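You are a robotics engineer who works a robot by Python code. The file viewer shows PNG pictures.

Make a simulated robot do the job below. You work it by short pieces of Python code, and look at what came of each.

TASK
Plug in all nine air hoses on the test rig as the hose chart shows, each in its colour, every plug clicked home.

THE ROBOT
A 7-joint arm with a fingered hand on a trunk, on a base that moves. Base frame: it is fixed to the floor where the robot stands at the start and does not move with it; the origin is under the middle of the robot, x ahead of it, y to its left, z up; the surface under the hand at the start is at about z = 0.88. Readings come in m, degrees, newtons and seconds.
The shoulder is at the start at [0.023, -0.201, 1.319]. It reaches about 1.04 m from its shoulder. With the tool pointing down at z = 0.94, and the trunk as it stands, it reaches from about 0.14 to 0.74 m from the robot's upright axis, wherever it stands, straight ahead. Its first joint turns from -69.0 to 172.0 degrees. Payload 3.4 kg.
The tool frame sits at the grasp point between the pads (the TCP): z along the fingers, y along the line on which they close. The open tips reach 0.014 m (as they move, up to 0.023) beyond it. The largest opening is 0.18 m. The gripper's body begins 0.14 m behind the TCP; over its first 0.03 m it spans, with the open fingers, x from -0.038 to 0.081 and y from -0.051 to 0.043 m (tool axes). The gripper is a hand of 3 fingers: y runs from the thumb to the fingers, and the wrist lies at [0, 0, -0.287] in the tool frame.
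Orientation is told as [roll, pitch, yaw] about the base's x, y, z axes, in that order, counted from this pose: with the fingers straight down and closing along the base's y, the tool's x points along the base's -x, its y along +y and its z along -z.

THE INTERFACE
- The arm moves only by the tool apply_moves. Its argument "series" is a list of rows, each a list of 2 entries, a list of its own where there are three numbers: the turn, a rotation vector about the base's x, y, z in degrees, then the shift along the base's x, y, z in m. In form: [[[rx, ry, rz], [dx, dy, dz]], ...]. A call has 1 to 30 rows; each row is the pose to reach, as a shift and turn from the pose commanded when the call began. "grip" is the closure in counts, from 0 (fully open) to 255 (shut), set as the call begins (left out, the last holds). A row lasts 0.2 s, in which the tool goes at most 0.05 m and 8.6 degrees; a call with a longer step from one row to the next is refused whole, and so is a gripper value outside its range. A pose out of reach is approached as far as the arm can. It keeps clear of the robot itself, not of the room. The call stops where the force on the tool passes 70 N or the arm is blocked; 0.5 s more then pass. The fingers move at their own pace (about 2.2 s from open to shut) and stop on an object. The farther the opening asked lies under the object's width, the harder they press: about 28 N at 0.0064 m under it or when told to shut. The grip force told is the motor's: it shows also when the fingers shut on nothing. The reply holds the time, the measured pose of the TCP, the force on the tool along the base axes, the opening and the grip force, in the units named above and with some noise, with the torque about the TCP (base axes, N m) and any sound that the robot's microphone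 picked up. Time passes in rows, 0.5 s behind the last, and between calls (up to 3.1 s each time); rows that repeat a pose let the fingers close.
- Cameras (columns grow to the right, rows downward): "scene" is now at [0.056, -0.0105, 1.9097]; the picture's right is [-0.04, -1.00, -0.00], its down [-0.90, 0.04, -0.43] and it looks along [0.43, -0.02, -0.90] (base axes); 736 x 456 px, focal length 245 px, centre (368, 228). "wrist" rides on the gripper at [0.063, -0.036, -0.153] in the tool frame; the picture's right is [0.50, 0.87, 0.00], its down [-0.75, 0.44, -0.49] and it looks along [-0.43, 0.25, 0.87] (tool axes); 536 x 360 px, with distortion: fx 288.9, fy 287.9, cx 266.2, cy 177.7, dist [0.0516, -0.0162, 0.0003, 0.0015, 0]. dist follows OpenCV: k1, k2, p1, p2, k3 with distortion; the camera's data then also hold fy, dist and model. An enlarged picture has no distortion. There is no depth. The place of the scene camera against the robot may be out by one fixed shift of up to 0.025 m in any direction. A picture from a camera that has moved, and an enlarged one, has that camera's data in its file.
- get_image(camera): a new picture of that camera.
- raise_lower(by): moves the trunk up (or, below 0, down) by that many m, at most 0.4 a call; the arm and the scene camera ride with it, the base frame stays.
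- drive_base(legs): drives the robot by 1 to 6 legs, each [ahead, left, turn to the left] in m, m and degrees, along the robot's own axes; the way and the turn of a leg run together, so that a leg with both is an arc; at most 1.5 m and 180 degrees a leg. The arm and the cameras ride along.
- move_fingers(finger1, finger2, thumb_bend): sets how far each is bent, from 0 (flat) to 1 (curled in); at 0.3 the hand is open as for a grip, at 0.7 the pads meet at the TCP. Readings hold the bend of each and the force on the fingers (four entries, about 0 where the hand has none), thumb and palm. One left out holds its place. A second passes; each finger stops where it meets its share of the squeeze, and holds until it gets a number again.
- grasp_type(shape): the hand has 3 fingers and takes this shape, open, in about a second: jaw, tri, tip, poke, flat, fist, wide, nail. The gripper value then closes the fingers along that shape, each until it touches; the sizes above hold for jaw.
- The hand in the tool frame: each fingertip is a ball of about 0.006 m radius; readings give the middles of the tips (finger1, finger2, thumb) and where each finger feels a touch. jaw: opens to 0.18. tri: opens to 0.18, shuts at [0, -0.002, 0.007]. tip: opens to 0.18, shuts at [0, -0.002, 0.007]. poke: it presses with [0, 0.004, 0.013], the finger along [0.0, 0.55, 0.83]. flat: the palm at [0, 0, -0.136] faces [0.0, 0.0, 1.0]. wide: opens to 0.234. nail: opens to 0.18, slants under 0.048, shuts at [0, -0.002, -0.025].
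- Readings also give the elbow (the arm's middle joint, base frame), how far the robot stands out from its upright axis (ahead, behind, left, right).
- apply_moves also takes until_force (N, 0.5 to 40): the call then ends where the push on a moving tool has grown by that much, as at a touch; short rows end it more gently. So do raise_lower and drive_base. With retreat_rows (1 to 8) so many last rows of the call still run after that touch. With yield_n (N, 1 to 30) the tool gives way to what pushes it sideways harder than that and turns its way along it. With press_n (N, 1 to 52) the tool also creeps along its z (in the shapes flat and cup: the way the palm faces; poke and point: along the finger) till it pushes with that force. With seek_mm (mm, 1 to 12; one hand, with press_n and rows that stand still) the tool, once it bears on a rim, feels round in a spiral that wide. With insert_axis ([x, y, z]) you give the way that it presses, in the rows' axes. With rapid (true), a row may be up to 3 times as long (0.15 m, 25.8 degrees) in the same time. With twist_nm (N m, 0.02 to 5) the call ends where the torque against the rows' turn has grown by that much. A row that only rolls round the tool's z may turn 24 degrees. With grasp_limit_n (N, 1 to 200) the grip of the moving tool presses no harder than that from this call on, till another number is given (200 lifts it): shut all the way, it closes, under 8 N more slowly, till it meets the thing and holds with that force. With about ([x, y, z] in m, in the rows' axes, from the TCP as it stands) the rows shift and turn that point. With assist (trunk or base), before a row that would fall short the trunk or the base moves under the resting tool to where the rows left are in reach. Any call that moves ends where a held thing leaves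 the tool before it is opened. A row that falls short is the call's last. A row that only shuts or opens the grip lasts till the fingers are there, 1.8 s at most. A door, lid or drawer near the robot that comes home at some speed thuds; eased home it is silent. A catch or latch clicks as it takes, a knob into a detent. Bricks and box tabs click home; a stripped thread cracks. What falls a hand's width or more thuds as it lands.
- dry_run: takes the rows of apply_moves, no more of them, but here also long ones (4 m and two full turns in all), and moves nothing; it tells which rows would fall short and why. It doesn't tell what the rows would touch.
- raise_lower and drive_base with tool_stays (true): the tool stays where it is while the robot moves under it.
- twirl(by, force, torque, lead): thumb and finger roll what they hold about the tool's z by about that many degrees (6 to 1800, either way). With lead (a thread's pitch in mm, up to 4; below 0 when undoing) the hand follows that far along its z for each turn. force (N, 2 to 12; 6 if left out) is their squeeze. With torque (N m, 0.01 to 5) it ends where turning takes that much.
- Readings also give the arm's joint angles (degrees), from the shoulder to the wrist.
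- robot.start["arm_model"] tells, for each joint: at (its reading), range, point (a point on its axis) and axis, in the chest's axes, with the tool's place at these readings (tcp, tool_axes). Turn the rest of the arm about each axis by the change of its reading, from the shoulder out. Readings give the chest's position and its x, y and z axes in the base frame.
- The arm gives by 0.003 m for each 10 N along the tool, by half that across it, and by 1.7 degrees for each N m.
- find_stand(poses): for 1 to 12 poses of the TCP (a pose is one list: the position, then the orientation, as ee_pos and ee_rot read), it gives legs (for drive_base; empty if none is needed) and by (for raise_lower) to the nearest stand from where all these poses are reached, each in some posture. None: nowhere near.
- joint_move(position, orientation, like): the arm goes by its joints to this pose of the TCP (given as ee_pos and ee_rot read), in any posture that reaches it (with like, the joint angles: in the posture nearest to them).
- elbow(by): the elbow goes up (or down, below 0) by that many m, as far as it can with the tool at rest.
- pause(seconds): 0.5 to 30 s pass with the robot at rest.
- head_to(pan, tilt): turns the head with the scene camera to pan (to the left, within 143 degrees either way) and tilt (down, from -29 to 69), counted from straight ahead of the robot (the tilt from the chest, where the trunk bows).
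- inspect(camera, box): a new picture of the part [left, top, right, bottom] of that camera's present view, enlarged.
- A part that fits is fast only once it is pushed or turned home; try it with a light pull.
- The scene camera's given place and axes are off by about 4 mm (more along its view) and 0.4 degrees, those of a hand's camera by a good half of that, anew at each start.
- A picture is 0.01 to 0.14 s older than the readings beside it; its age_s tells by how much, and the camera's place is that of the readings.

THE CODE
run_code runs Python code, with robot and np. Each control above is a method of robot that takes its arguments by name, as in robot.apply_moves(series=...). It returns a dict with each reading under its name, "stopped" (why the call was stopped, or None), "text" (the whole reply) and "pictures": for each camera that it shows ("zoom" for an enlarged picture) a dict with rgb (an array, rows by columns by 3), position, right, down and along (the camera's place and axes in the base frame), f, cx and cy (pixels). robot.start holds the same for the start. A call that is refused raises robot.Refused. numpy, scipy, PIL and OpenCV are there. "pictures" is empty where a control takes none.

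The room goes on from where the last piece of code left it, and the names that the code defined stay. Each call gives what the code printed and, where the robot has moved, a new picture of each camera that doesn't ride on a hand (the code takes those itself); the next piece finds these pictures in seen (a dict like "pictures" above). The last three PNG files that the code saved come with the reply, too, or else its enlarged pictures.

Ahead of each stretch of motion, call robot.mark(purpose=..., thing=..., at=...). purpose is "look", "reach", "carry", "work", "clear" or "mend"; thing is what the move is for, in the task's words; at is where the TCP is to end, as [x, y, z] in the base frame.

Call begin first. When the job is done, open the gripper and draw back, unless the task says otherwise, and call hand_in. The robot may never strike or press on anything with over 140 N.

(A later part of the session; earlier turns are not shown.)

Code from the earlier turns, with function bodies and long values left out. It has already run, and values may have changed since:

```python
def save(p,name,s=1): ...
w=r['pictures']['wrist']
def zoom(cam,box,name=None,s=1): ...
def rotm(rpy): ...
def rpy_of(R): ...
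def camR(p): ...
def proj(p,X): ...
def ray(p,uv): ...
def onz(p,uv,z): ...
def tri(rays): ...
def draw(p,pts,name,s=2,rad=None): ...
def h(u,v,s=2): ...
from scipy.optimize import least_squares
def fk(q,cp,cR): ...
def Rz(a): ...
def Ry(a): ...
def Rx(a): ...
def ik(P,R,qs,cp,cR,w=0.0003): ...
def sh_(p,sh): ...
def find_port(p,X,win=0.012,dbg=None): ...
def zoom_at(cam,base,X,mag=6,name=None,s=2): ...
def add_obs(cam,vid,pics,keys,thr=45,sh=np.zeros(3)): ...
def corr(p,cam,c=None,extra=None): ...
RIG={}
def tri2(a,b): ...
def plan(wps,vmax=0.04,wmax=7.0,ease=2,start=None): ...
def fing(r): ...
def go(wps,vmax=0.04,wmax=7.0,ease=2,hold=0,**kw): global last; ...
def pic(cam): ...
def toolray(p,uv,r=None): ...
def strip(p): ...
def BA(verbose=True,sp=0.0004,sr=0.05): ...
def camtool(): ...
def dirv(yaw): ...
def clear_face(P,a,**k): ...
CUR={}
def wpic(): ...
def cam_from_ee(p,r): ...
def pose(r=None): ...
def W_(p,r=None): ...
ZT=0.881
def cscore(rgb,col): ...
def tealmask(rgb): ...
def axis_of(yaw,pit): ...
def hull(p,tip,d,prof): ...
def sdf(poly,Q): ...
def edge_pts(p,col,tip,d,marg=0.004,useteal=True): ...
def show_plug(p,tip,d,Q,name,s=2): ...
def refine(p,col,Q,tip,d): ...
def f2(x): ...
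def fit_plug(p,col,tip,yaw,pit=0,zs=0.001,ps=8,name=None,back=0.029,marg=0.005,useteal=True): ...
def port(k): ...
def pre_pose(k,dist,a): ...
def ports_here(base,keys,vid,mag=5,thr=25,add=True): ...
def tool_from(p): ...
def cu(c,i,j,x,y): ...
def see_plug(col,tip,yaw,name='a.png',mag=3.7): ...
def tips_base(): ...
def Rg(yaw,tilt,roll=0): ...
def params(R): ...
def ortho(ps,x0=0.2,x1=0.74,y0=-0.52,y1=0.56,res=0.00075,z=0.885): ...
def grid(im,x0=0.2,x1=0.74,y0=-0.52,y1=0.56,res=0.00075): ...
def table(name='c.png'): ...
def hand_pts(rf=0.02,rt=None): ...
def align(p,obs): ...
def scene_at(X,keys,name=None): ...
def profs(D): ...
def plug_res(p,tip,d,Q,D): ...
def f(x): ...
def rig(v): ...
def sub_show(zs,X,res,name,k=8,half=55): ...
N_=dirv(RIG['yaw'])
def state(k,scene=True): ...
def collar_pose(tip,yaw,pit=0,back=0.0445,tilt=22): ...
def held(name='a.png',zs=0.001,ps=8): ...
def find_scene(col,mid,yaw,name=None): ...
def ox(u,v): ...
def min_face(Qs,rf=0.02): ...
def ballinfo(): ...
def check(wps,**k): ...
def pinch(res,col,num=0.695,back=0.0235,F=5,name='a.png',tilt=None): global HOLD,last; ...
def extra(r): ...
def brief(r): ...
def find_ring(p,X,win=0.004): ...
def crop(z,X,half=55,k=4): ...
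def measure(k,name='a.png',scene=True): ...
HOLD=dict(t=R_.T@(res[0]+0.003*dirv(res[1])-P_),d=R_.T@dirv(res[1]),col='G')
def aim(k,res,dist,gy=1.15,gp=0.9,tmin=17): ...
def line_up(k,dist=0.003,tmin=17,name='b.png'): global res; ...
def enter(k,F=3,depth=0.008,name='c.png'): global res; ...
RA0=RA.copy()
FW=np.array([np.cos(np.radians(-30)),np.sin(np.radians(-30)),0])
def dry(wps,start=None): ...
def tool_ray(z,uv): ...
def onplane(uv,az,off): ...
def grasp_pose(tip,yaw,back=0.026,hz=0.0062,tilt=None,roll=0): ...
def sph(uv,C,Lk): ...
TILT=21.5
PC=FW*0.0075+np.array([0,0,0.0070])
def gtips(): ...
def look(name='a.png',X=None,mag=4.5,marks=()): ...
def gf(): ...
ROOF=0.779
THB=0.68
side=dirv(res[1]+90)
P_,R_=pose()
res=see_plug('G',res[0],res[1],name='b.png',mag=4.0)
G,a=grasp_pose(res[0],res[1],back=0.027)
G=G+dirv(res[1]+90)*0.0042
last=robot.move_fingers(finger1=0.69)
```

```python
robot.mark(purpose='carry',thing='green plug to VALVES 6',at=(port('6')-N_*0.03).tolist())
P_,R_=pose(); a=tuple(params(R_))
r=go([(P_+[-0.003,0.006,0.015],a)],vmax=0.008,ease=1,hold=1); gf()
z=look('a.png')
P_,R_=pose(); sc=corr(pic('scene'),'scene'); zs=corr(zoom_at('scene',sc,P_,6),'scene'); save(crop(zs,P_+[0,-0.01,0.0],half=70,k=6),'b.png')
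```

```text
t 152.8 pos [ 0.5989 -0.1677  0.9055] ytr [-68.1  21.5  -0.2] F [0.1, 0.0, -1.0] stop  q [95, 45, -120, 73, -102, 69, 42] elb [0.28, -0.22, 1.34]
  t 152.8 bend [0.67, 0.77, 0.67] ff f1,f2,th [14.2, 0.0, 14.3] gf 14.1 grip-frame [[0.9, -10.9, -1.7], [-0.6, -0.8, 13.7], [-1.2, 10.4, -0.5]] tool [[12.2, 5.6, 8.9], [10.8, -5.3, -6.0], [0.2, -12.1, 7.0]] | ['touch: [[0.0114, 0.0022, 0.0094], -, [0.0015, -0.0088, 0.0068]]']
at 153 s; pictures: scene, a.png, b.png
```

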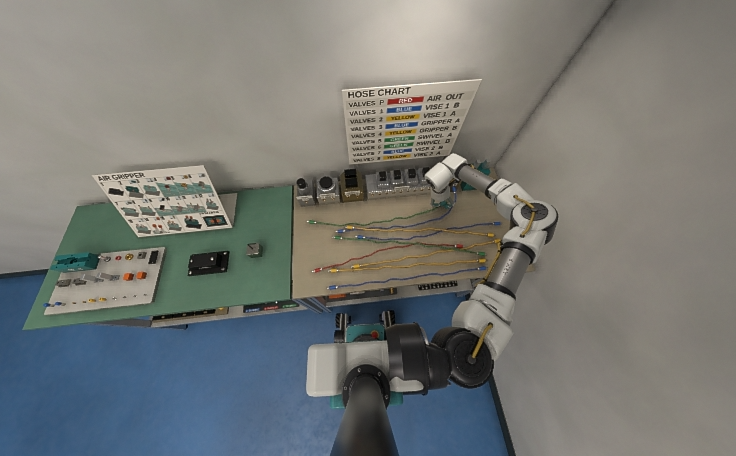

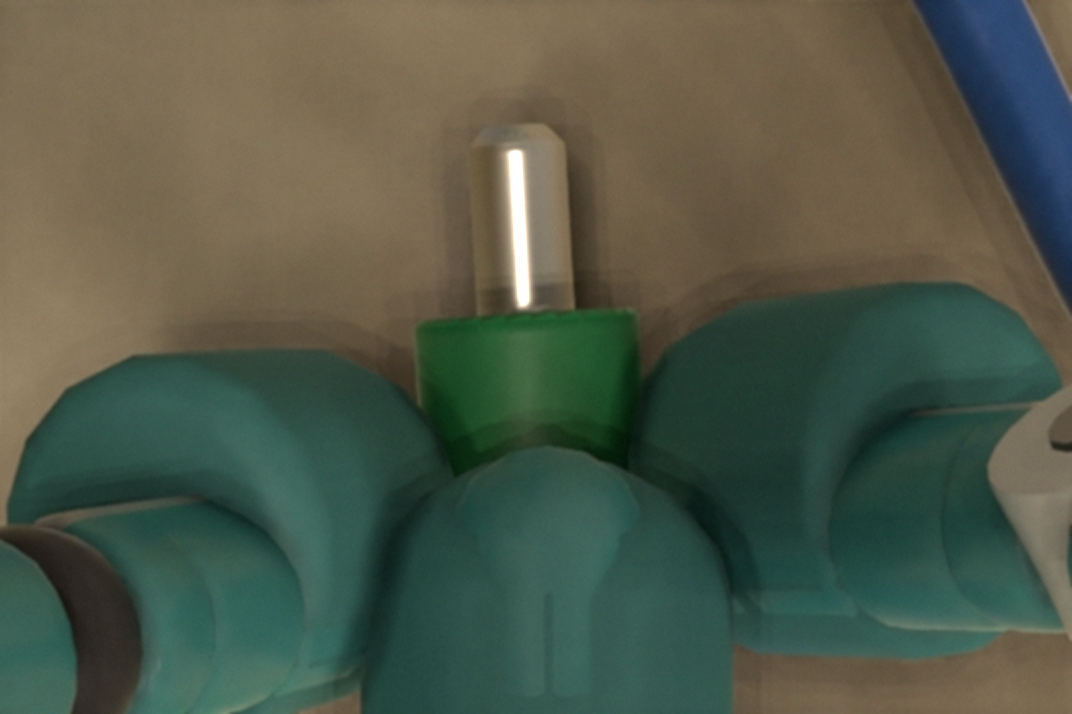

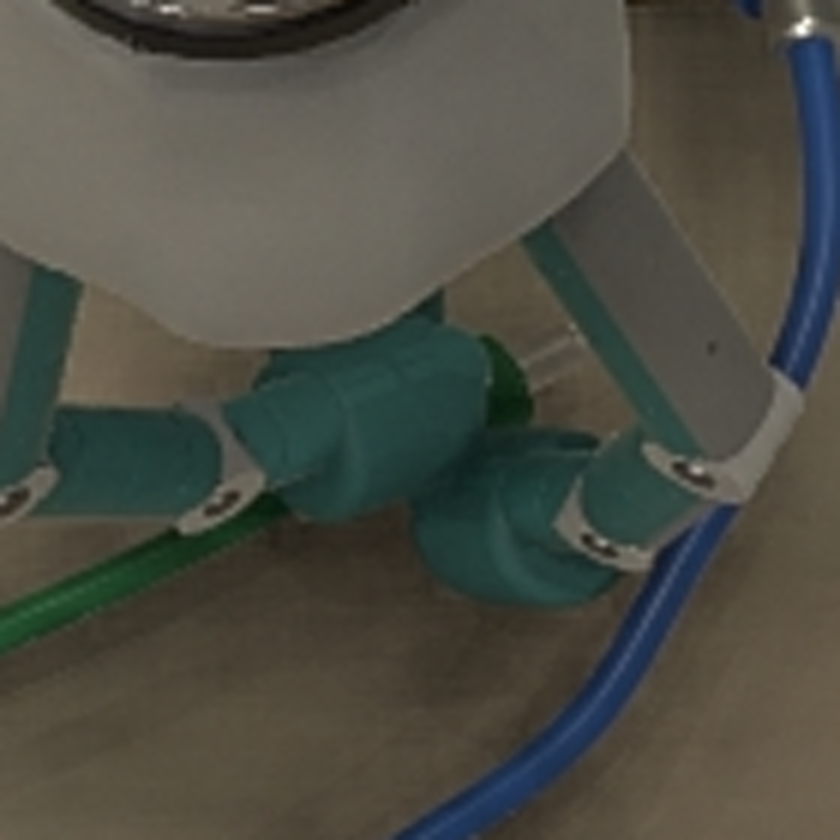

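```python
def hand_pts(rf=0.014,rt=None):
    out={}
    for nm,az in(('f1',30),('th',-90)):
        e=np.array([np.cos(np.radians(az)),np.sin(np.radians(az)),0])
        out[nm+'tip']=(e*rf+[0,0,0.007],0.008); out[nm+'dip']=((e*0.041+[0,0,-0.023]) if nm=='f1' else (e*0.032+[0,0,-0.028]),0.008); out[nm+'pip']=(e*0.056+[0,0,-0.071],0.010)
    out['roof']=(FW*0.014+[0,0,-0.007],0.007); out['cam']=(np.array([0.063,-0.036,-0.16]),0.025); return out
def G2T(v): return Rg(0,TILT,0).T@np.array(v)
def inhand():
    Rgp=Rg(0,TILT,0); t=Rgp@(HOLD['t']-PC)*1e3; d=Rgp@HOLD['d']; print('  in hand: tip',t.round(1),'yaw %.1f pitch %.1f'%(np.degrees(np.arctan2(d[1],d[0])),np.degrees(np.arcsin(d[2]))))
def held(name='a.png',zs=0.002,ps=8,mag=4.5,shift=None):
    P_,R_=pose(); d=R_@HOLD['d']; t=P_+R_@HOLD['t']
    z=W_(zoom_at('wrist',W_(w),t-0.008*d,mag)); CUR['z']=z
    t,y,pt=fit_plug(z,HOLD['col'],t,np.degrees(np.arctan2(d[1],d[0])),np.degrees(np.arcsin(d[2])),zs=zs,ps=ps,name=name,back=0.025)
    HOLD['t']=R_.T@(t-P_); HOLD['d']=R_.T@axis_of(y,pt); inhand(); return t,y,pt
HOLD=dict(t=PC+G2T([0.025,0.001,-0.001]),d=G2T([1,0.03,0]),col='G')
res=held('b.png')
Pp,ap=pre_pose('6',0.008,(RIG['yaw'],TILT,0))
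wps=[(np.array([0.568,-0.115,0.922]),(-42,TILT,0)),(np.array([0.585,-0.056,0.932]),(-6,TILT,0)),(Pp,ap)]
if check(wps,vmax=0.025):
    r=go(wps,vmax=0.025,hold=1); gf(); res=held('a.png',mag=4); print(rig(port('6')-res[0])*1e3)
```

```text
plug tip [ 0.6141 -0.201   0.9049] yaw,pitch [-64.8   4. ] sd [0.1 0.1 0.8 0.3 0.9] n 86 err 0.53
  in hand: tip [27.   1.7  3.2] yaw 3.3 pitch 4.0
13 rows; face room 24 mm; every row is in reach
t 156.0 pos [ 0.622  -0.0482  0.9269] ytr [ 3.8 21.6  0.4] F [0.5, -0.8, -0.2] stop  q [97, 50, -118, 84, -97, 48, -25] elb [0.25, -0.25, 1.35]
  t 156.0 bend [0.66, 0.77, 0.72] ff f1,f2,th [5.5, 0.0, 6.3] gf 5.8 grip-frame [[-9.4, -18.8, -3.8], [0.5, -0.4, 15.0], [-5.6, 4.7, -0.6]] tool [[7.1, 17.6, 7.1], [11.9, -6.4, -6.8], [-0.5, -5.1, 5.5]] | ['touch: [[0.0056, 0.0129, 0.0068], -, [0.0007, -0.0019, 0.0043]]']
plug tip [ 0.6484 -0.028   0.9264] yaw,pitch [80.3  4. ] sd [0.5 0.5 3.9 0.8 7.9] n 20 err 0.25
  in hand: tip [18.1 18.4  3. ] yaw 76.6 pitch 3.5
[ 17.51052358 -15.42272728  -0.16481357]
at 156 s; pictures: scene, b.png, a.png
```

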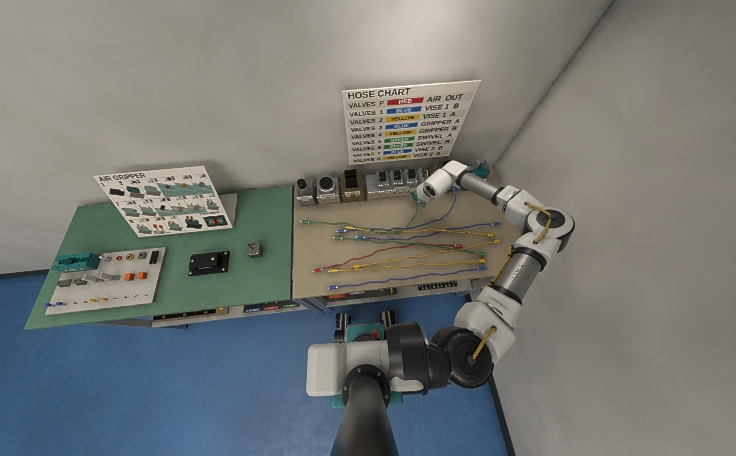

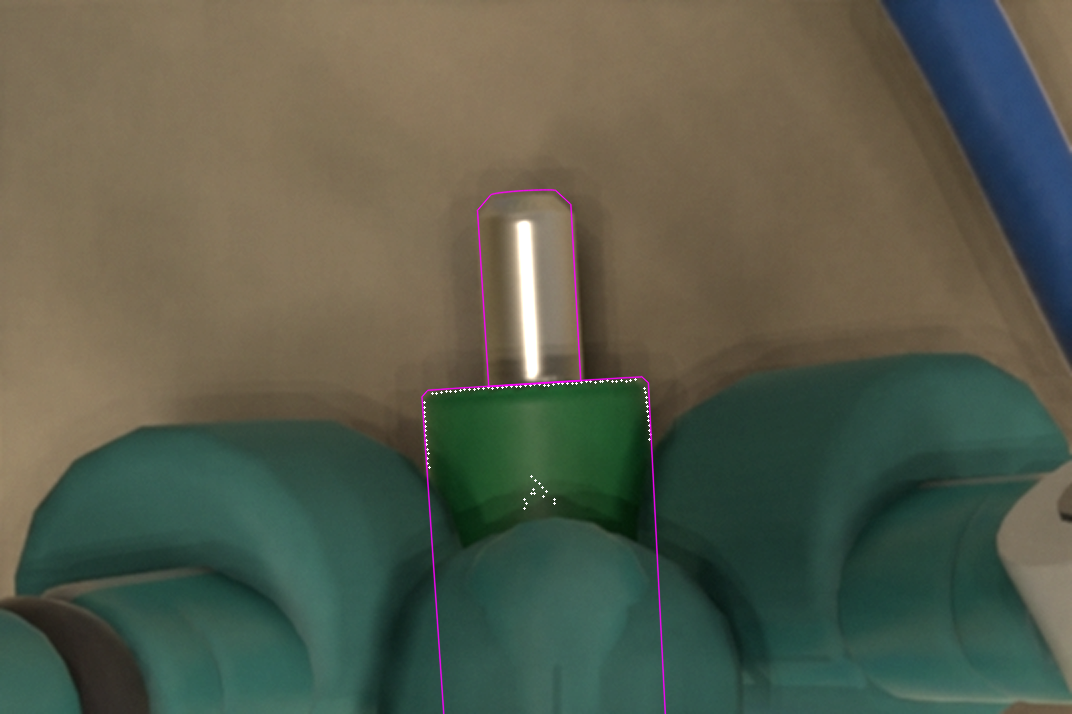

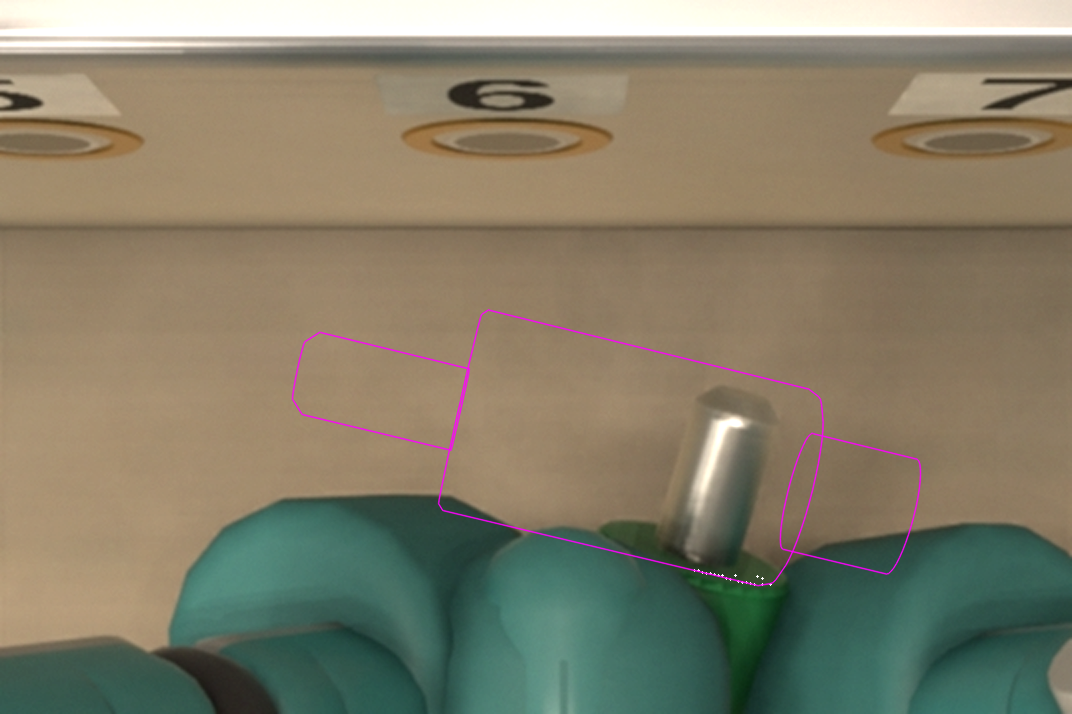

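```python
z=look('a.png',mag=3.5)
last=robot.pause(seconds=0.5); gf(); print(last['text'])
```

```text
t 156.6 bend [0.66, 0.77, 0.72] ff f1,f2,th [5.4, 0.0, 6.2] gf 6.1 grip-frame [[-9.4, -18.8, -3.8], [0.5, -0.4, 15.0], [-5.6, 4.7, -0.6]] tool [[7.1, 17.6, 7.1], [11.9, -6.4, -6.8], [-0.5, -5.1, 5.5]] | ['touch: [[0.0067, 0.013, 0.0061], -, [0.0006, -0.0024, 0.0033]]']
t: 156.6
ee_pos: [0.6223, -0.0485, 0.9268]
ee_rot: [-11.6, 18.5, 151.7]
force: [0.2, -1.0, -0.7]
mean force: [0.2, 0.16, -0.2]
ft_torque: [0.0, 0.01, 0.0]
width: 0.0078
grasp_force: 6.1
shape: fingers
bend: [0.66, 0.77, 0.72]
finger forces: [5.4, 0.0, 0.0, 0.1, 6.2, 0.0]
fingertips: [[0.0071, 0.0176, 0.0071], [0.0119, -0.0064, -0.0068], [-0.0005, -0.0051, 0.0055]]
touch: [[0.0067, 0.013, 0.0061], -, [0.0006, -0.0024, 0.0033]]
joint angles: [96.6, 50.0, -118.2, 84.3, -96.8, 48.4, -24.5]
elbow: [0.2542, -0.2458, 1.3474]
trunk travel left (down, up): [-0.434, 0.108]
robot x, y, heading: [-0.035, 0.2268, -0.1]
stands out: [0.686, 0.273, 0.25, 0.566]
chest position: [-0.0273, 0.2222, 1.3317]
chest axes: [[1.0, -0.0014, -0.0094], [0.0015, 1.0, 0.005], [0.0094, -0.005, 0.9999]]
head pan, tilt: [-2.5, 64.5]
at 157 s; pictures: scene, a.png
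```

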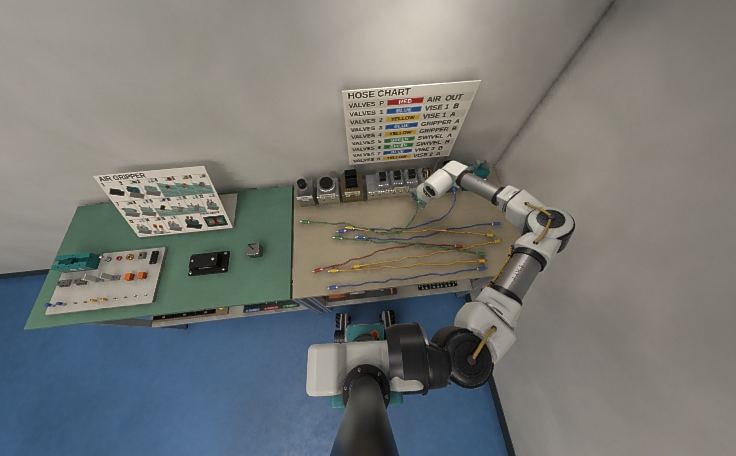

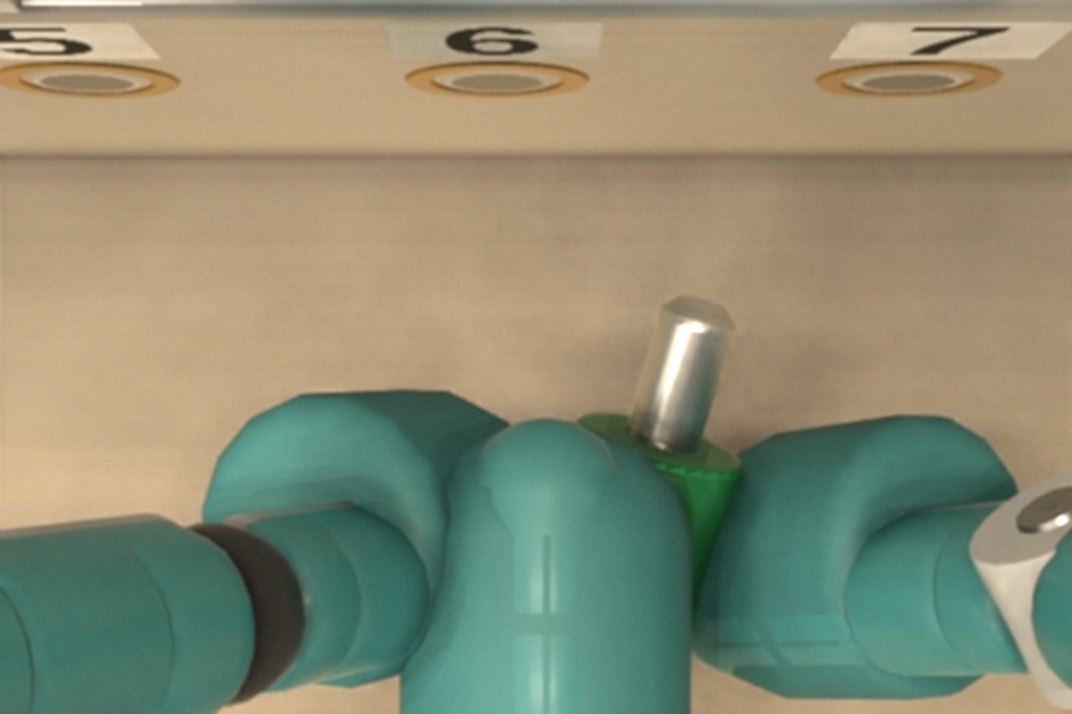

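```python
z0=look('a.png',mag=6); last=robot.pause(seconds=2); gf(); z1=look('b.png',mag=6)
d=np.abs(z0['rgb'].astype(int)-z1['rgb'].astype(int)).max(-1); print(d.max(),np.mean(d>25))
```

```text
t 158.6 bend [0.66, 0.77, 0.72] ff f1,f2,th [5.4, 0.0, 6.1] gf 5.3 grip-frame [[-9.4, -18.8, -3.8], [0.5, -0.4, 15.0], [-5.6, 4.7, -0.6]] tool [[7.1, 17.6, 7.1], [11.9, -6.4, -6.8], [-0.5, -5.1, 5.5]] | ['touch: [[0.0056, 0.0129, 0.0059], -, [0.001, -0.0019, 0.0047]]']
18 0.0
at 159 s; pictures: scene, a.png, b.png
```

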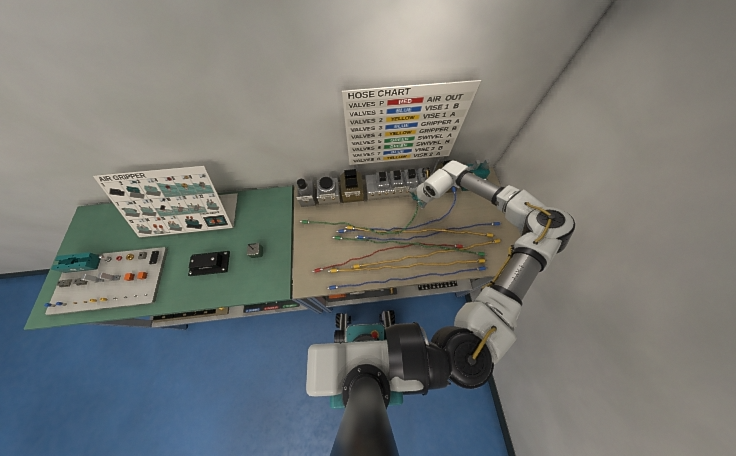

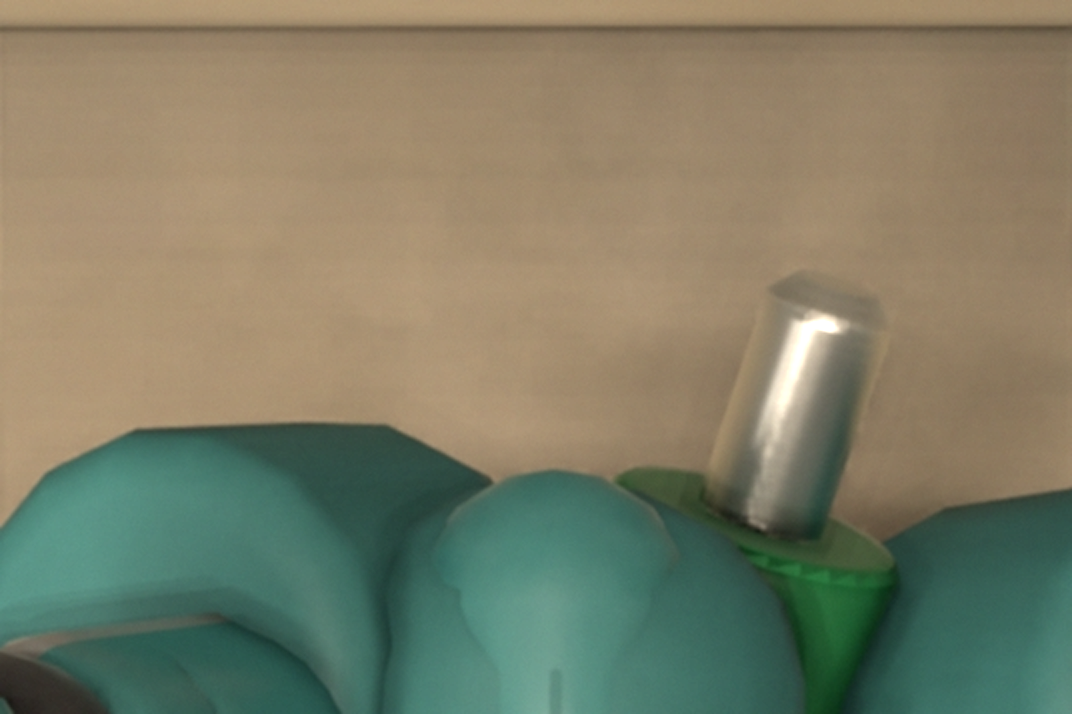

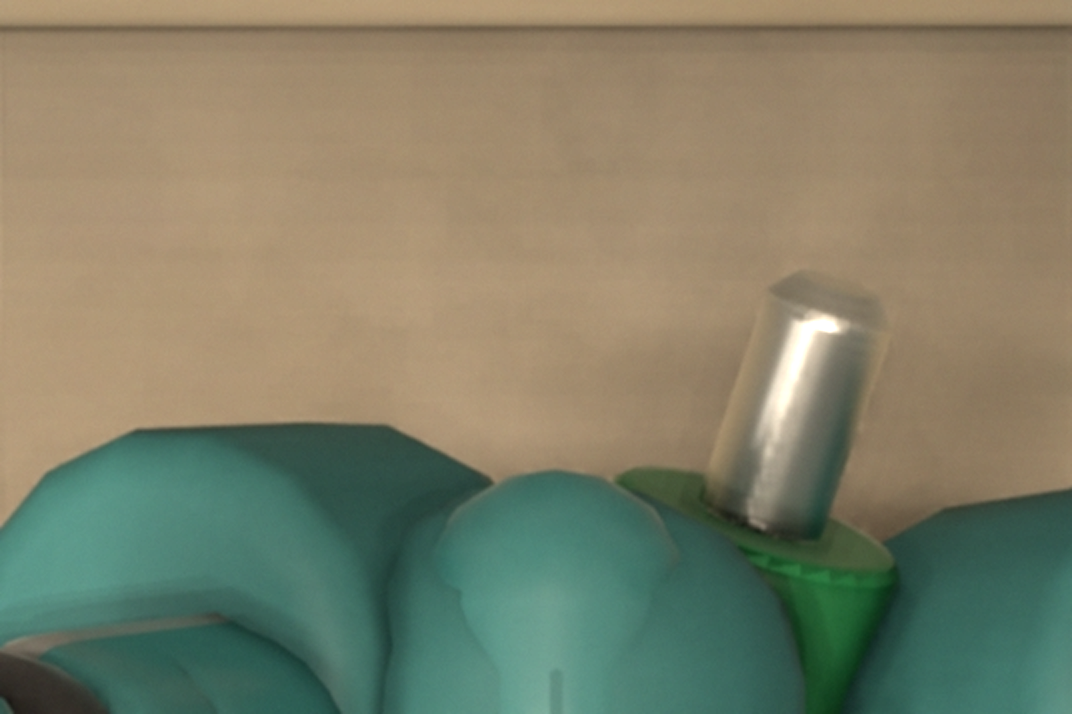

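```python
P_,R_=pose(); T_=tips_base(); mid=(T_[0]+T_[2])/2
def fitpts(z,uvF,uvT,x0):
    def g(x):
        t=x[:3]/1e3; d=axis_of(*x[3:]); r1=proj(z,np.array([t-0.012*d,t-0.0003*d]))-np.array([uvF,uvT]); o=(mid-t); o=o-(o@d)*d
        return np.r_[r1.ravel()/1.0,o*1e3/0.7]
    s=least_squares(g,x0); return s.x,s.fun
x,f=fitpts(z1,(757/2,521/2),(827/2,296/2),np.r_[(mid+0.022*axis_of(-8,20))*1e3,-8,20]); print(x.round(1),f.round(1))
t=x[:3]/1e3; d=axis_of(*x[3:]); HOLD['t']=R_.T@(t-P_); HOLD['d']=R_.T@d; inhand(); print('pinch behind tip',(t-mid)@d)
z=look('a.png',mag=3.5,marks=[(t,d)])
o=find_ring(z,port('6')); print(o, proj(z,port('6')))
print('to port',rig(port('6')-t)*1e3)
sc=corr(pic('scene'),'scene'); zs=corr(zoom_at('scene',sc,P_,6),'scene'); sub=crop(zs,P_,half=80,k=6); show_plug(sub,t,d,proj(sub,port('6')),'b.png',1)
```

```text
[647.8 -61.  929.1 -12.5  19.1] [-0.2 -0.1  0.1  0.   0.2  0.7 -0. ]
  in hand: tip [ 15.1 -14.    6. ] yaw -16.0 pitch 19.0
pinch behind tip 0.025003950395249126
(array([245.74619574,  41.11906367]), np.float32(0.16074078), np.float64(6088.489302990143)) [[247.41831806  33.50845204]]
to port [20.13148458 17.40675825 -2.92164703]
at 159 s; pictures: a.png, b.png
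```

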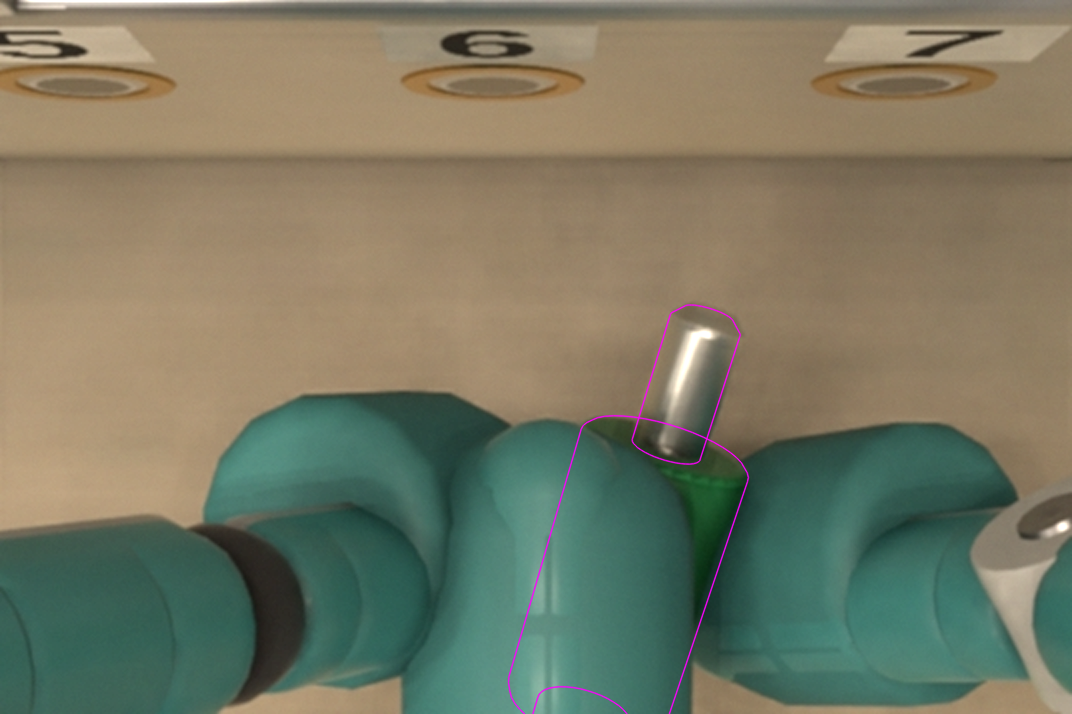

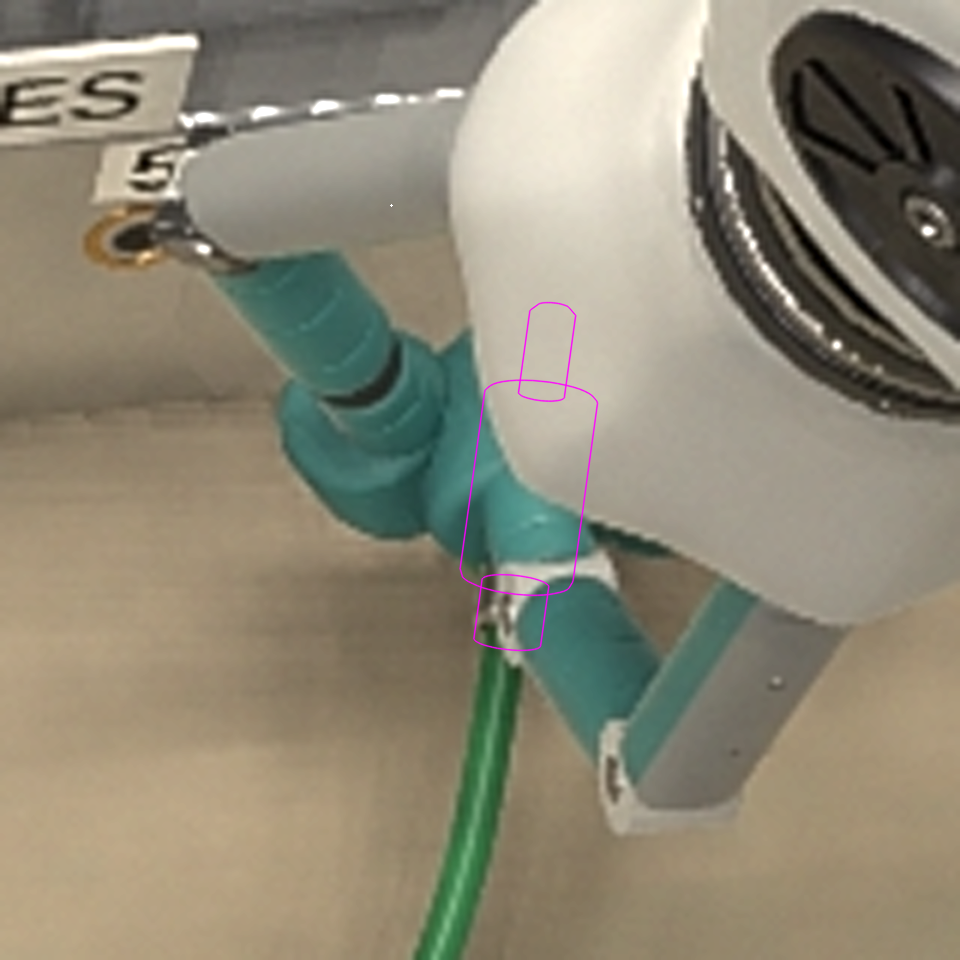

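```python
robot.mark(purpose='mend',thing='green plug: level it in the fingers on the table',at=[0.615,-0.045,0.893])
a=(19.5,30,0); T_=np.array(last['fingertips']); mt=(T_[0]+T_[2])/2
M=port('6')-N_*0.045; M[2]=ZT+0.008; G=M-Rg(*a)@mt
r=go([(G+[0,0,0.012],a)],vmax=0.012,ease=1)
r=go([(G+[0,0,-0.004],a)],vmax=0.003,ease=0,until_force=3); gf(); print('  tip heights',((tips_base()[:,2]-ZT)*1e3).round(1))
z=look('b.png',mag=4.5)
r=go([(G+[0,0,0.037]+N_*0.008,a)],vmax=0.012,ease=1,hold=1); gf()
z=look('a.png',mag=4)
```

```text
t 160.2 pos [ 0.617  -0.0389  0.9078] ytr [19.6 30.1 -0.3] F [-0.1, 0.0, -0.2] stop  q [92, 56, -117, 88, -99, 35, -40] elb [0.23, -0.27, 1.33]
t 162.1 pos [ 0.6172 -0.0382  0.8953] ytr [19.5 29.6  0. ] F [-0.9, -0.9, 0.6] stop stopped in row 6: the force on the tool changed by as much a q [91, 55, -117, 87, -99, 35, -41] elb [0.23, -0.27, 1.32]
  t 162.1 bend [0.71, 0.77, 0.66] ff f1,f2,th [0.3, 0.0, 0.1] gf 0.4 grip-frame [[-16.4, -10.8, -3.4], [1.0, 0.0, 15.5], [3.1, 18.5, -1.3]] tool [[-2.4, 13.8, 4.2], [12.2, -7.1, -7.0], [-0.7, -21.0, 9.3]] | []
  tip heights [ 6.2 27.4 11.1]
t 164.0 pos [ 0.6256 -0.0383  0.9323] ytr [19.6 30.  -0. ] F [0.6, 0.2, 0.1] stop  q [94, 56, -116, 88, -97, 38, -43] elb [0.22, -0.28, 1.33]
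  t 164.0 bend [0.71, 0.77, 0.68] ff f1,f2,th [0.0, 0.0, 0.0] gf 0.1 grip-frame [[-18.8, -10.7, -3.8], [1.0, 0.0, 15.5], [-2.1, 10.6, -0.1]] tool [[-4.5, 15.0, 3.6], [12.2, -7.1, -7.0], [-0.5, -11.9, 6.3]] | []
at 164 s; pictures: scene, b.png, a.png
```

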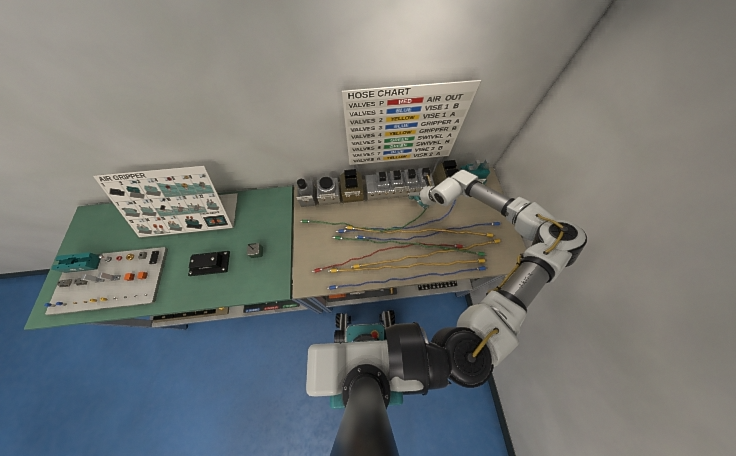

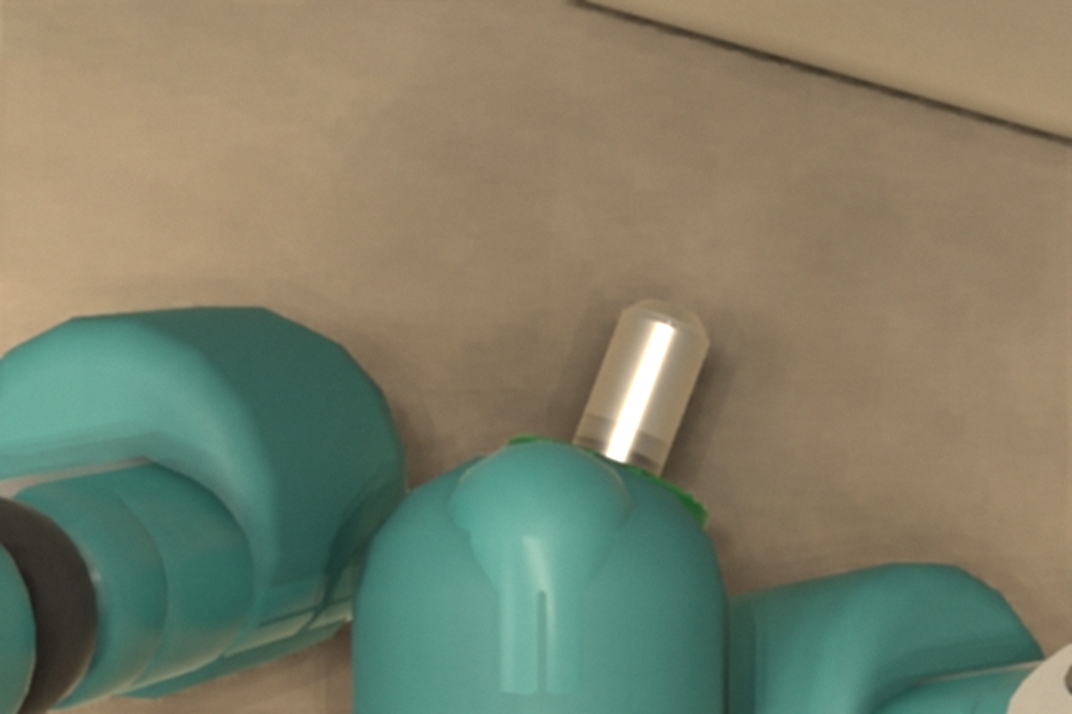

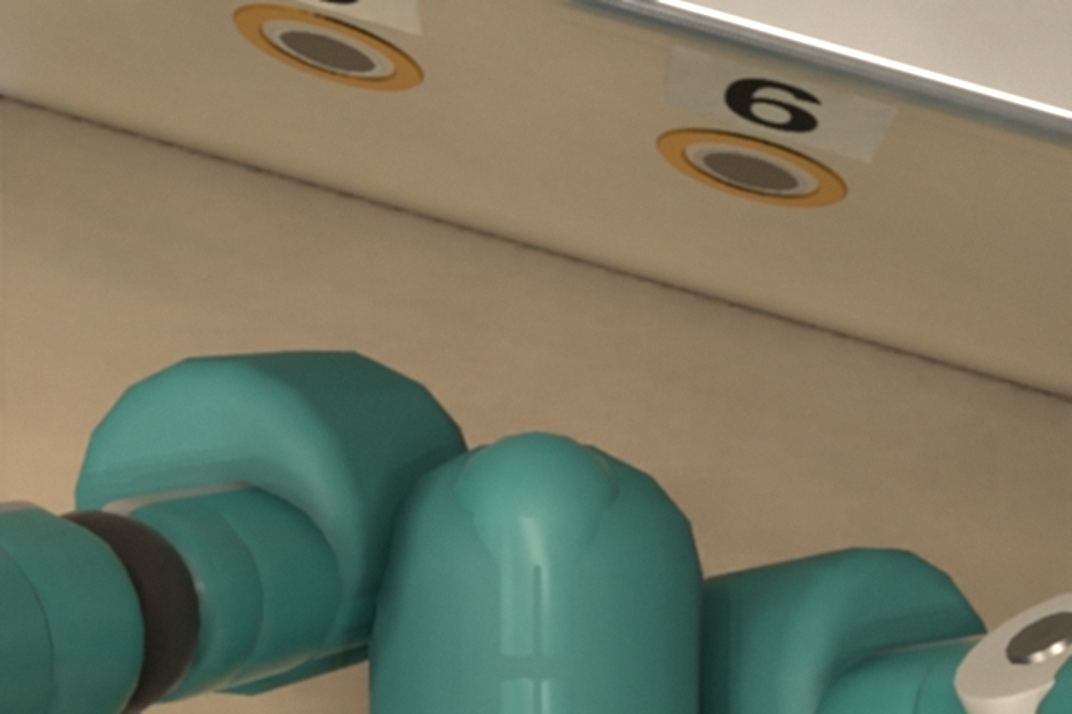

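```python
table('c.png'); save(pic('wrist'),'a.png',2)
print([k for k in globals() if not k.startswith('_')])
```

```text
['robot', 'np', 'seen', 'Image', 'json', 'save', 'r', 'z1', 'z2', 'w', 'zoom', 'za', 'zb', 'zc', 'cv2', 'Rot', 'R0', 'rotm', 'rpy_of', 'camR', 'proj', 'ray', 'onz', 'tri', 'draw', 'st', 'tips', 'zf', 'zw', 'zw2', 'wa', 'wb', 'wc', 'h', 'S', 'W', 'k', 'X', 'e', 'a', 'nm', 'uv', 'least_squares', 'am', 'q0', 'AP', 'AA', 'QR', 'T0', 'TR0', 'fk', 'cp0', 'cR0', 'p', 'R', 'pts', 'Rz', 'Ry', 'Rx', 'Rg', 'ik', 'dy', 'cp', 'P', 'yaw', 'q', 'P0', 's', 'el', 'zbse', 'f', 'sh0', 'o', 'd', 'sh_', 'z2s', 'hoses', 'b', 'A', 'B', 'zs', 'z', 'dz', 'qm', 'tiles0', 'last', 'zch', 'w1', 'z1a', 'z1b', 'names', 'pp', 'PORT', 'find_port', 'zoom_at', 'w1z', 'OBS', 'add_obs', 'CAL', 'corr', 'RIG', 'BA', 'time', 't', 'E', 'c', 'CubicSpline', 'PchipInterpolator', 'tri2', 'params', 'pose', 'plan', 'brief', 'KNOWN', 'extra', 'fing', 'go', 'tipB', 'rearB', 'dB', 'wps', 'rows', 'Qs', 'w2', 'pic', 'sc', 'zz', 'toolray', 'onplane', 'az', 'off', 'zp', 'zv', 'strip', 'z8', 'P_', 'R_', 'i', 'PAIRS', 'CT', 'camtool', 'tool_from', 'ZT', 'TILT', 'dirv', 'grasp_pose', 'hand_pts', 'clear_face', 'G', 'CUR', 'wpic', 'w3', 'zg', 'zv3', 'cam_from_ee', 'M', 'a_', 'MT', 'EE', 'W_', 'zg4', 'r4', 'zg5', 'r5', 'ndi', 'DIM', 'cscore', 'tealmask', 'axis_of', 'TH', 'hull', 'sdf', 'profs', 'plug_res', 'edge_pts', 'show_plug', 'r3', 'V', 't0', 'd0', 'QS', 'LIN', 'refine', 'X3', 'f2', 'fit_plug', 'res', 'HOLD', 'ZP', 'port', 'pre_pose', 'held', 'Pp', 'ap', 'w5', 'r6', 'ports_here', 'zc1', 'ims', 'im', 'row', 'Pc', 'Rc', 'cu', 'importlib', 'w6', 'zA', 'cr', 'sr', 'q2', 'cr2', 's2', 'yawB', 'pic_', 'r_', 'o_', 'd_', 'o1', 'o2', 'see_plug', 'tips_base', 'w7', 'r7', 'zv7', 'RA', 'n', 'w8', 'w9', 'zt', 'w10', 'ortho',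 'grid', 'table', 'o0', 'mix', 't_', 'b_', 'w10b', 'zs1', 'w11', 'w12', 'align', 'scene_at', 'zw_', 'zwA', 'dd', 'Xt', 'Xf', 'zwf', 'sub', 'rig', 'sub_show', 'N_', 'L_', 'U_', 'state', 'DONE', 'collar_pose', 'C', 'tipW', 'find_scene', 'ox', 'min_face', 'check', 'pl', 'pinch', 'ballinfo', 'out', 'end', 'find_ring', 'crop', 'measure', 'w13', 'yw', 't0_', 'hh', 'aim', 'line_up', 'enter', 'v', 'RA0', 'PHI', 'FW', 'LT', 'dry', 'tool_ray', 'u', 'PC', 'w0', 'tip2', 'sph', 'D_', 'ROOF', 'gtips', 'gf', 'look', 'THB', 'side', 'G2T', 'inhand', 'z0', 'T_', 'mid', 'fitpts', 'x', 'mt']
at 164 s; pictures: c.png, a.png
```

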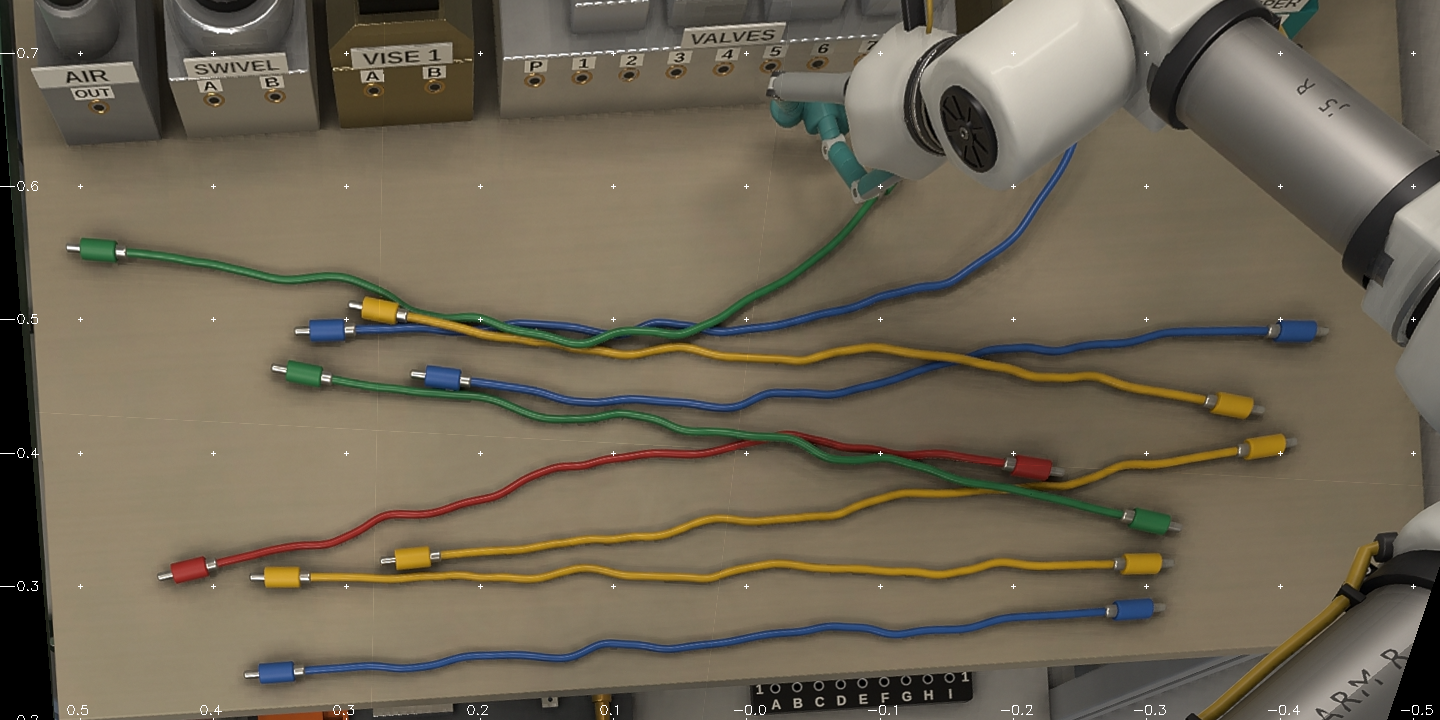

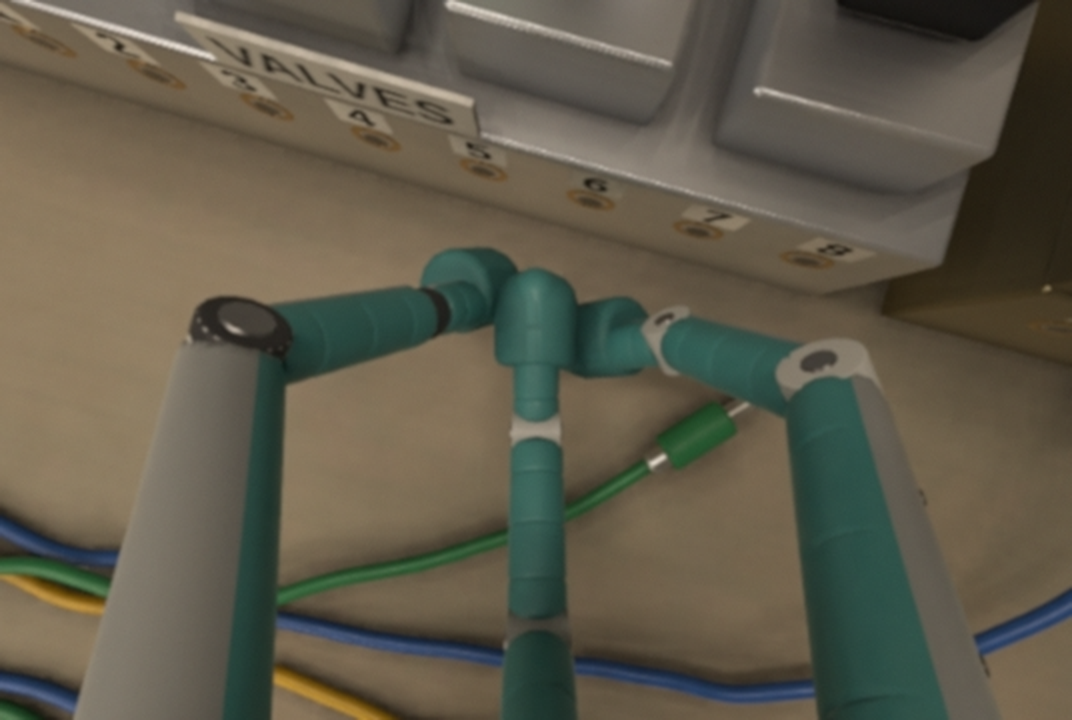

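```python
P_,R_=pose(); w0=W_(pic('wrist')); Xs=onz(w0,(348.5,217.5),ZT+0.0074); Xr=onz(w0,(328,231),ZT+0.0074); yw=np.degrees(np.arctan2(*(Xs-Xr)[[1,0]])); print(Xs,yw)
res=see_plug('G',Xs+0.025*dirv(yw),yw,name='b.png',mag=4)
PHI=-90; RA=RA0@Rz(PHI); FW=np.array([1.,0,0]); LT=np.array([0,-1.,0]); TILT=22; PC=np.array([0,-0.0115,0.006])
print(params(R_))
def hand_pts(rf=None,rt=None):
    e1=np.array([np.cos(np.radians(30)),0.5,0]); e2=e1*[-1,1,0]
    return dict(f2tip=(np.array([0,0,0.0045]),0.007),thtip=(np.array([0,-0.023,0.0075]),0.007),thdip=(np.array([0,-0.040,-0.028]),0.008),thpip=(np.array([0,-0.06,-0.072]),0.010),
                f1pip=(e1*0.043+[0,0,-0.068],0.010),f1dip=(e1*0.008+[0,0,-0.03],0.008),f2dip=(e2*0.032+[0,0,-0.023],0.008),cam=(np.array([0.063,-0.036,-0.16]),0.025))
G,a=grasp_pose(res[0],res[1],back=0.027,hz=0.007); wps=[(G+[0,0,0.028],a)]
if check(wps):
    robot.mark(purpose='mend',thing='green plug on the table',at=G.tolist())
    r=go(wps,vmax=0.025,ease=1)
    last=robot.move_fingers(finger1=0.68,finger2=0.62,thumb_bend=0.575); gf()
    last=robot.move_fingers(finger1=0.87,finger2=0.72); gf()
    save(pic('wrist'),'a.png',2)
```

```text
[ 0.60912981 -0.10712594  0.8884    ] -37.1368960050959
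plug tip [ 0.6282 -0.1218  0.8878] yaw,pitch [-38.3  -0.7] sd [0.1 0.1 0.3 0.2 0.5] n 271 err 0.23
[-6.96543499 26.60691956 14.47052149]
7 rows; face room 28 mm; every row is in reach
t 166.4 pos [ 0.5997 -0.1135  0.9218] ytr [-38.3  22.    0.2] F [-0.9, 0.5, -1.1] stop  q [97, 48, -119, 85, -107, 62, -7] elb [0.26, -0.24, 1.35]
  t 167.3 bend [0.68, 0.62, 0.57] ff f1,f2,th [0.0, 0.2, 0.1] gf 0.1 grip-frame [[9.2, -18.1, 1.6], [-18.4, -23.3, -8.0], [0.9, 23.8, -1.9]] tool [[9.1, 6.6, 8.0], [-20.0, 11.8, 6.5], [0.1, -35.3, 8.1]] | []
  t 168.7 bend [0.84, 0.72, 0.57] ff f1,f2,th [0.0, 0.1, 0.1] gf 0.0 grip-frame [[-35.3, 3.8, 18.5], [-0.9, -11.6, 1.1], [0.9, 23.8, -1.9]] tool [[-25.8, -15.3, -24.4], [-0.4, 0.1, 4.6], [0.1, -35.3, 8.1]] | []
at 169 s; pictures: scene, b.png, a.png
```

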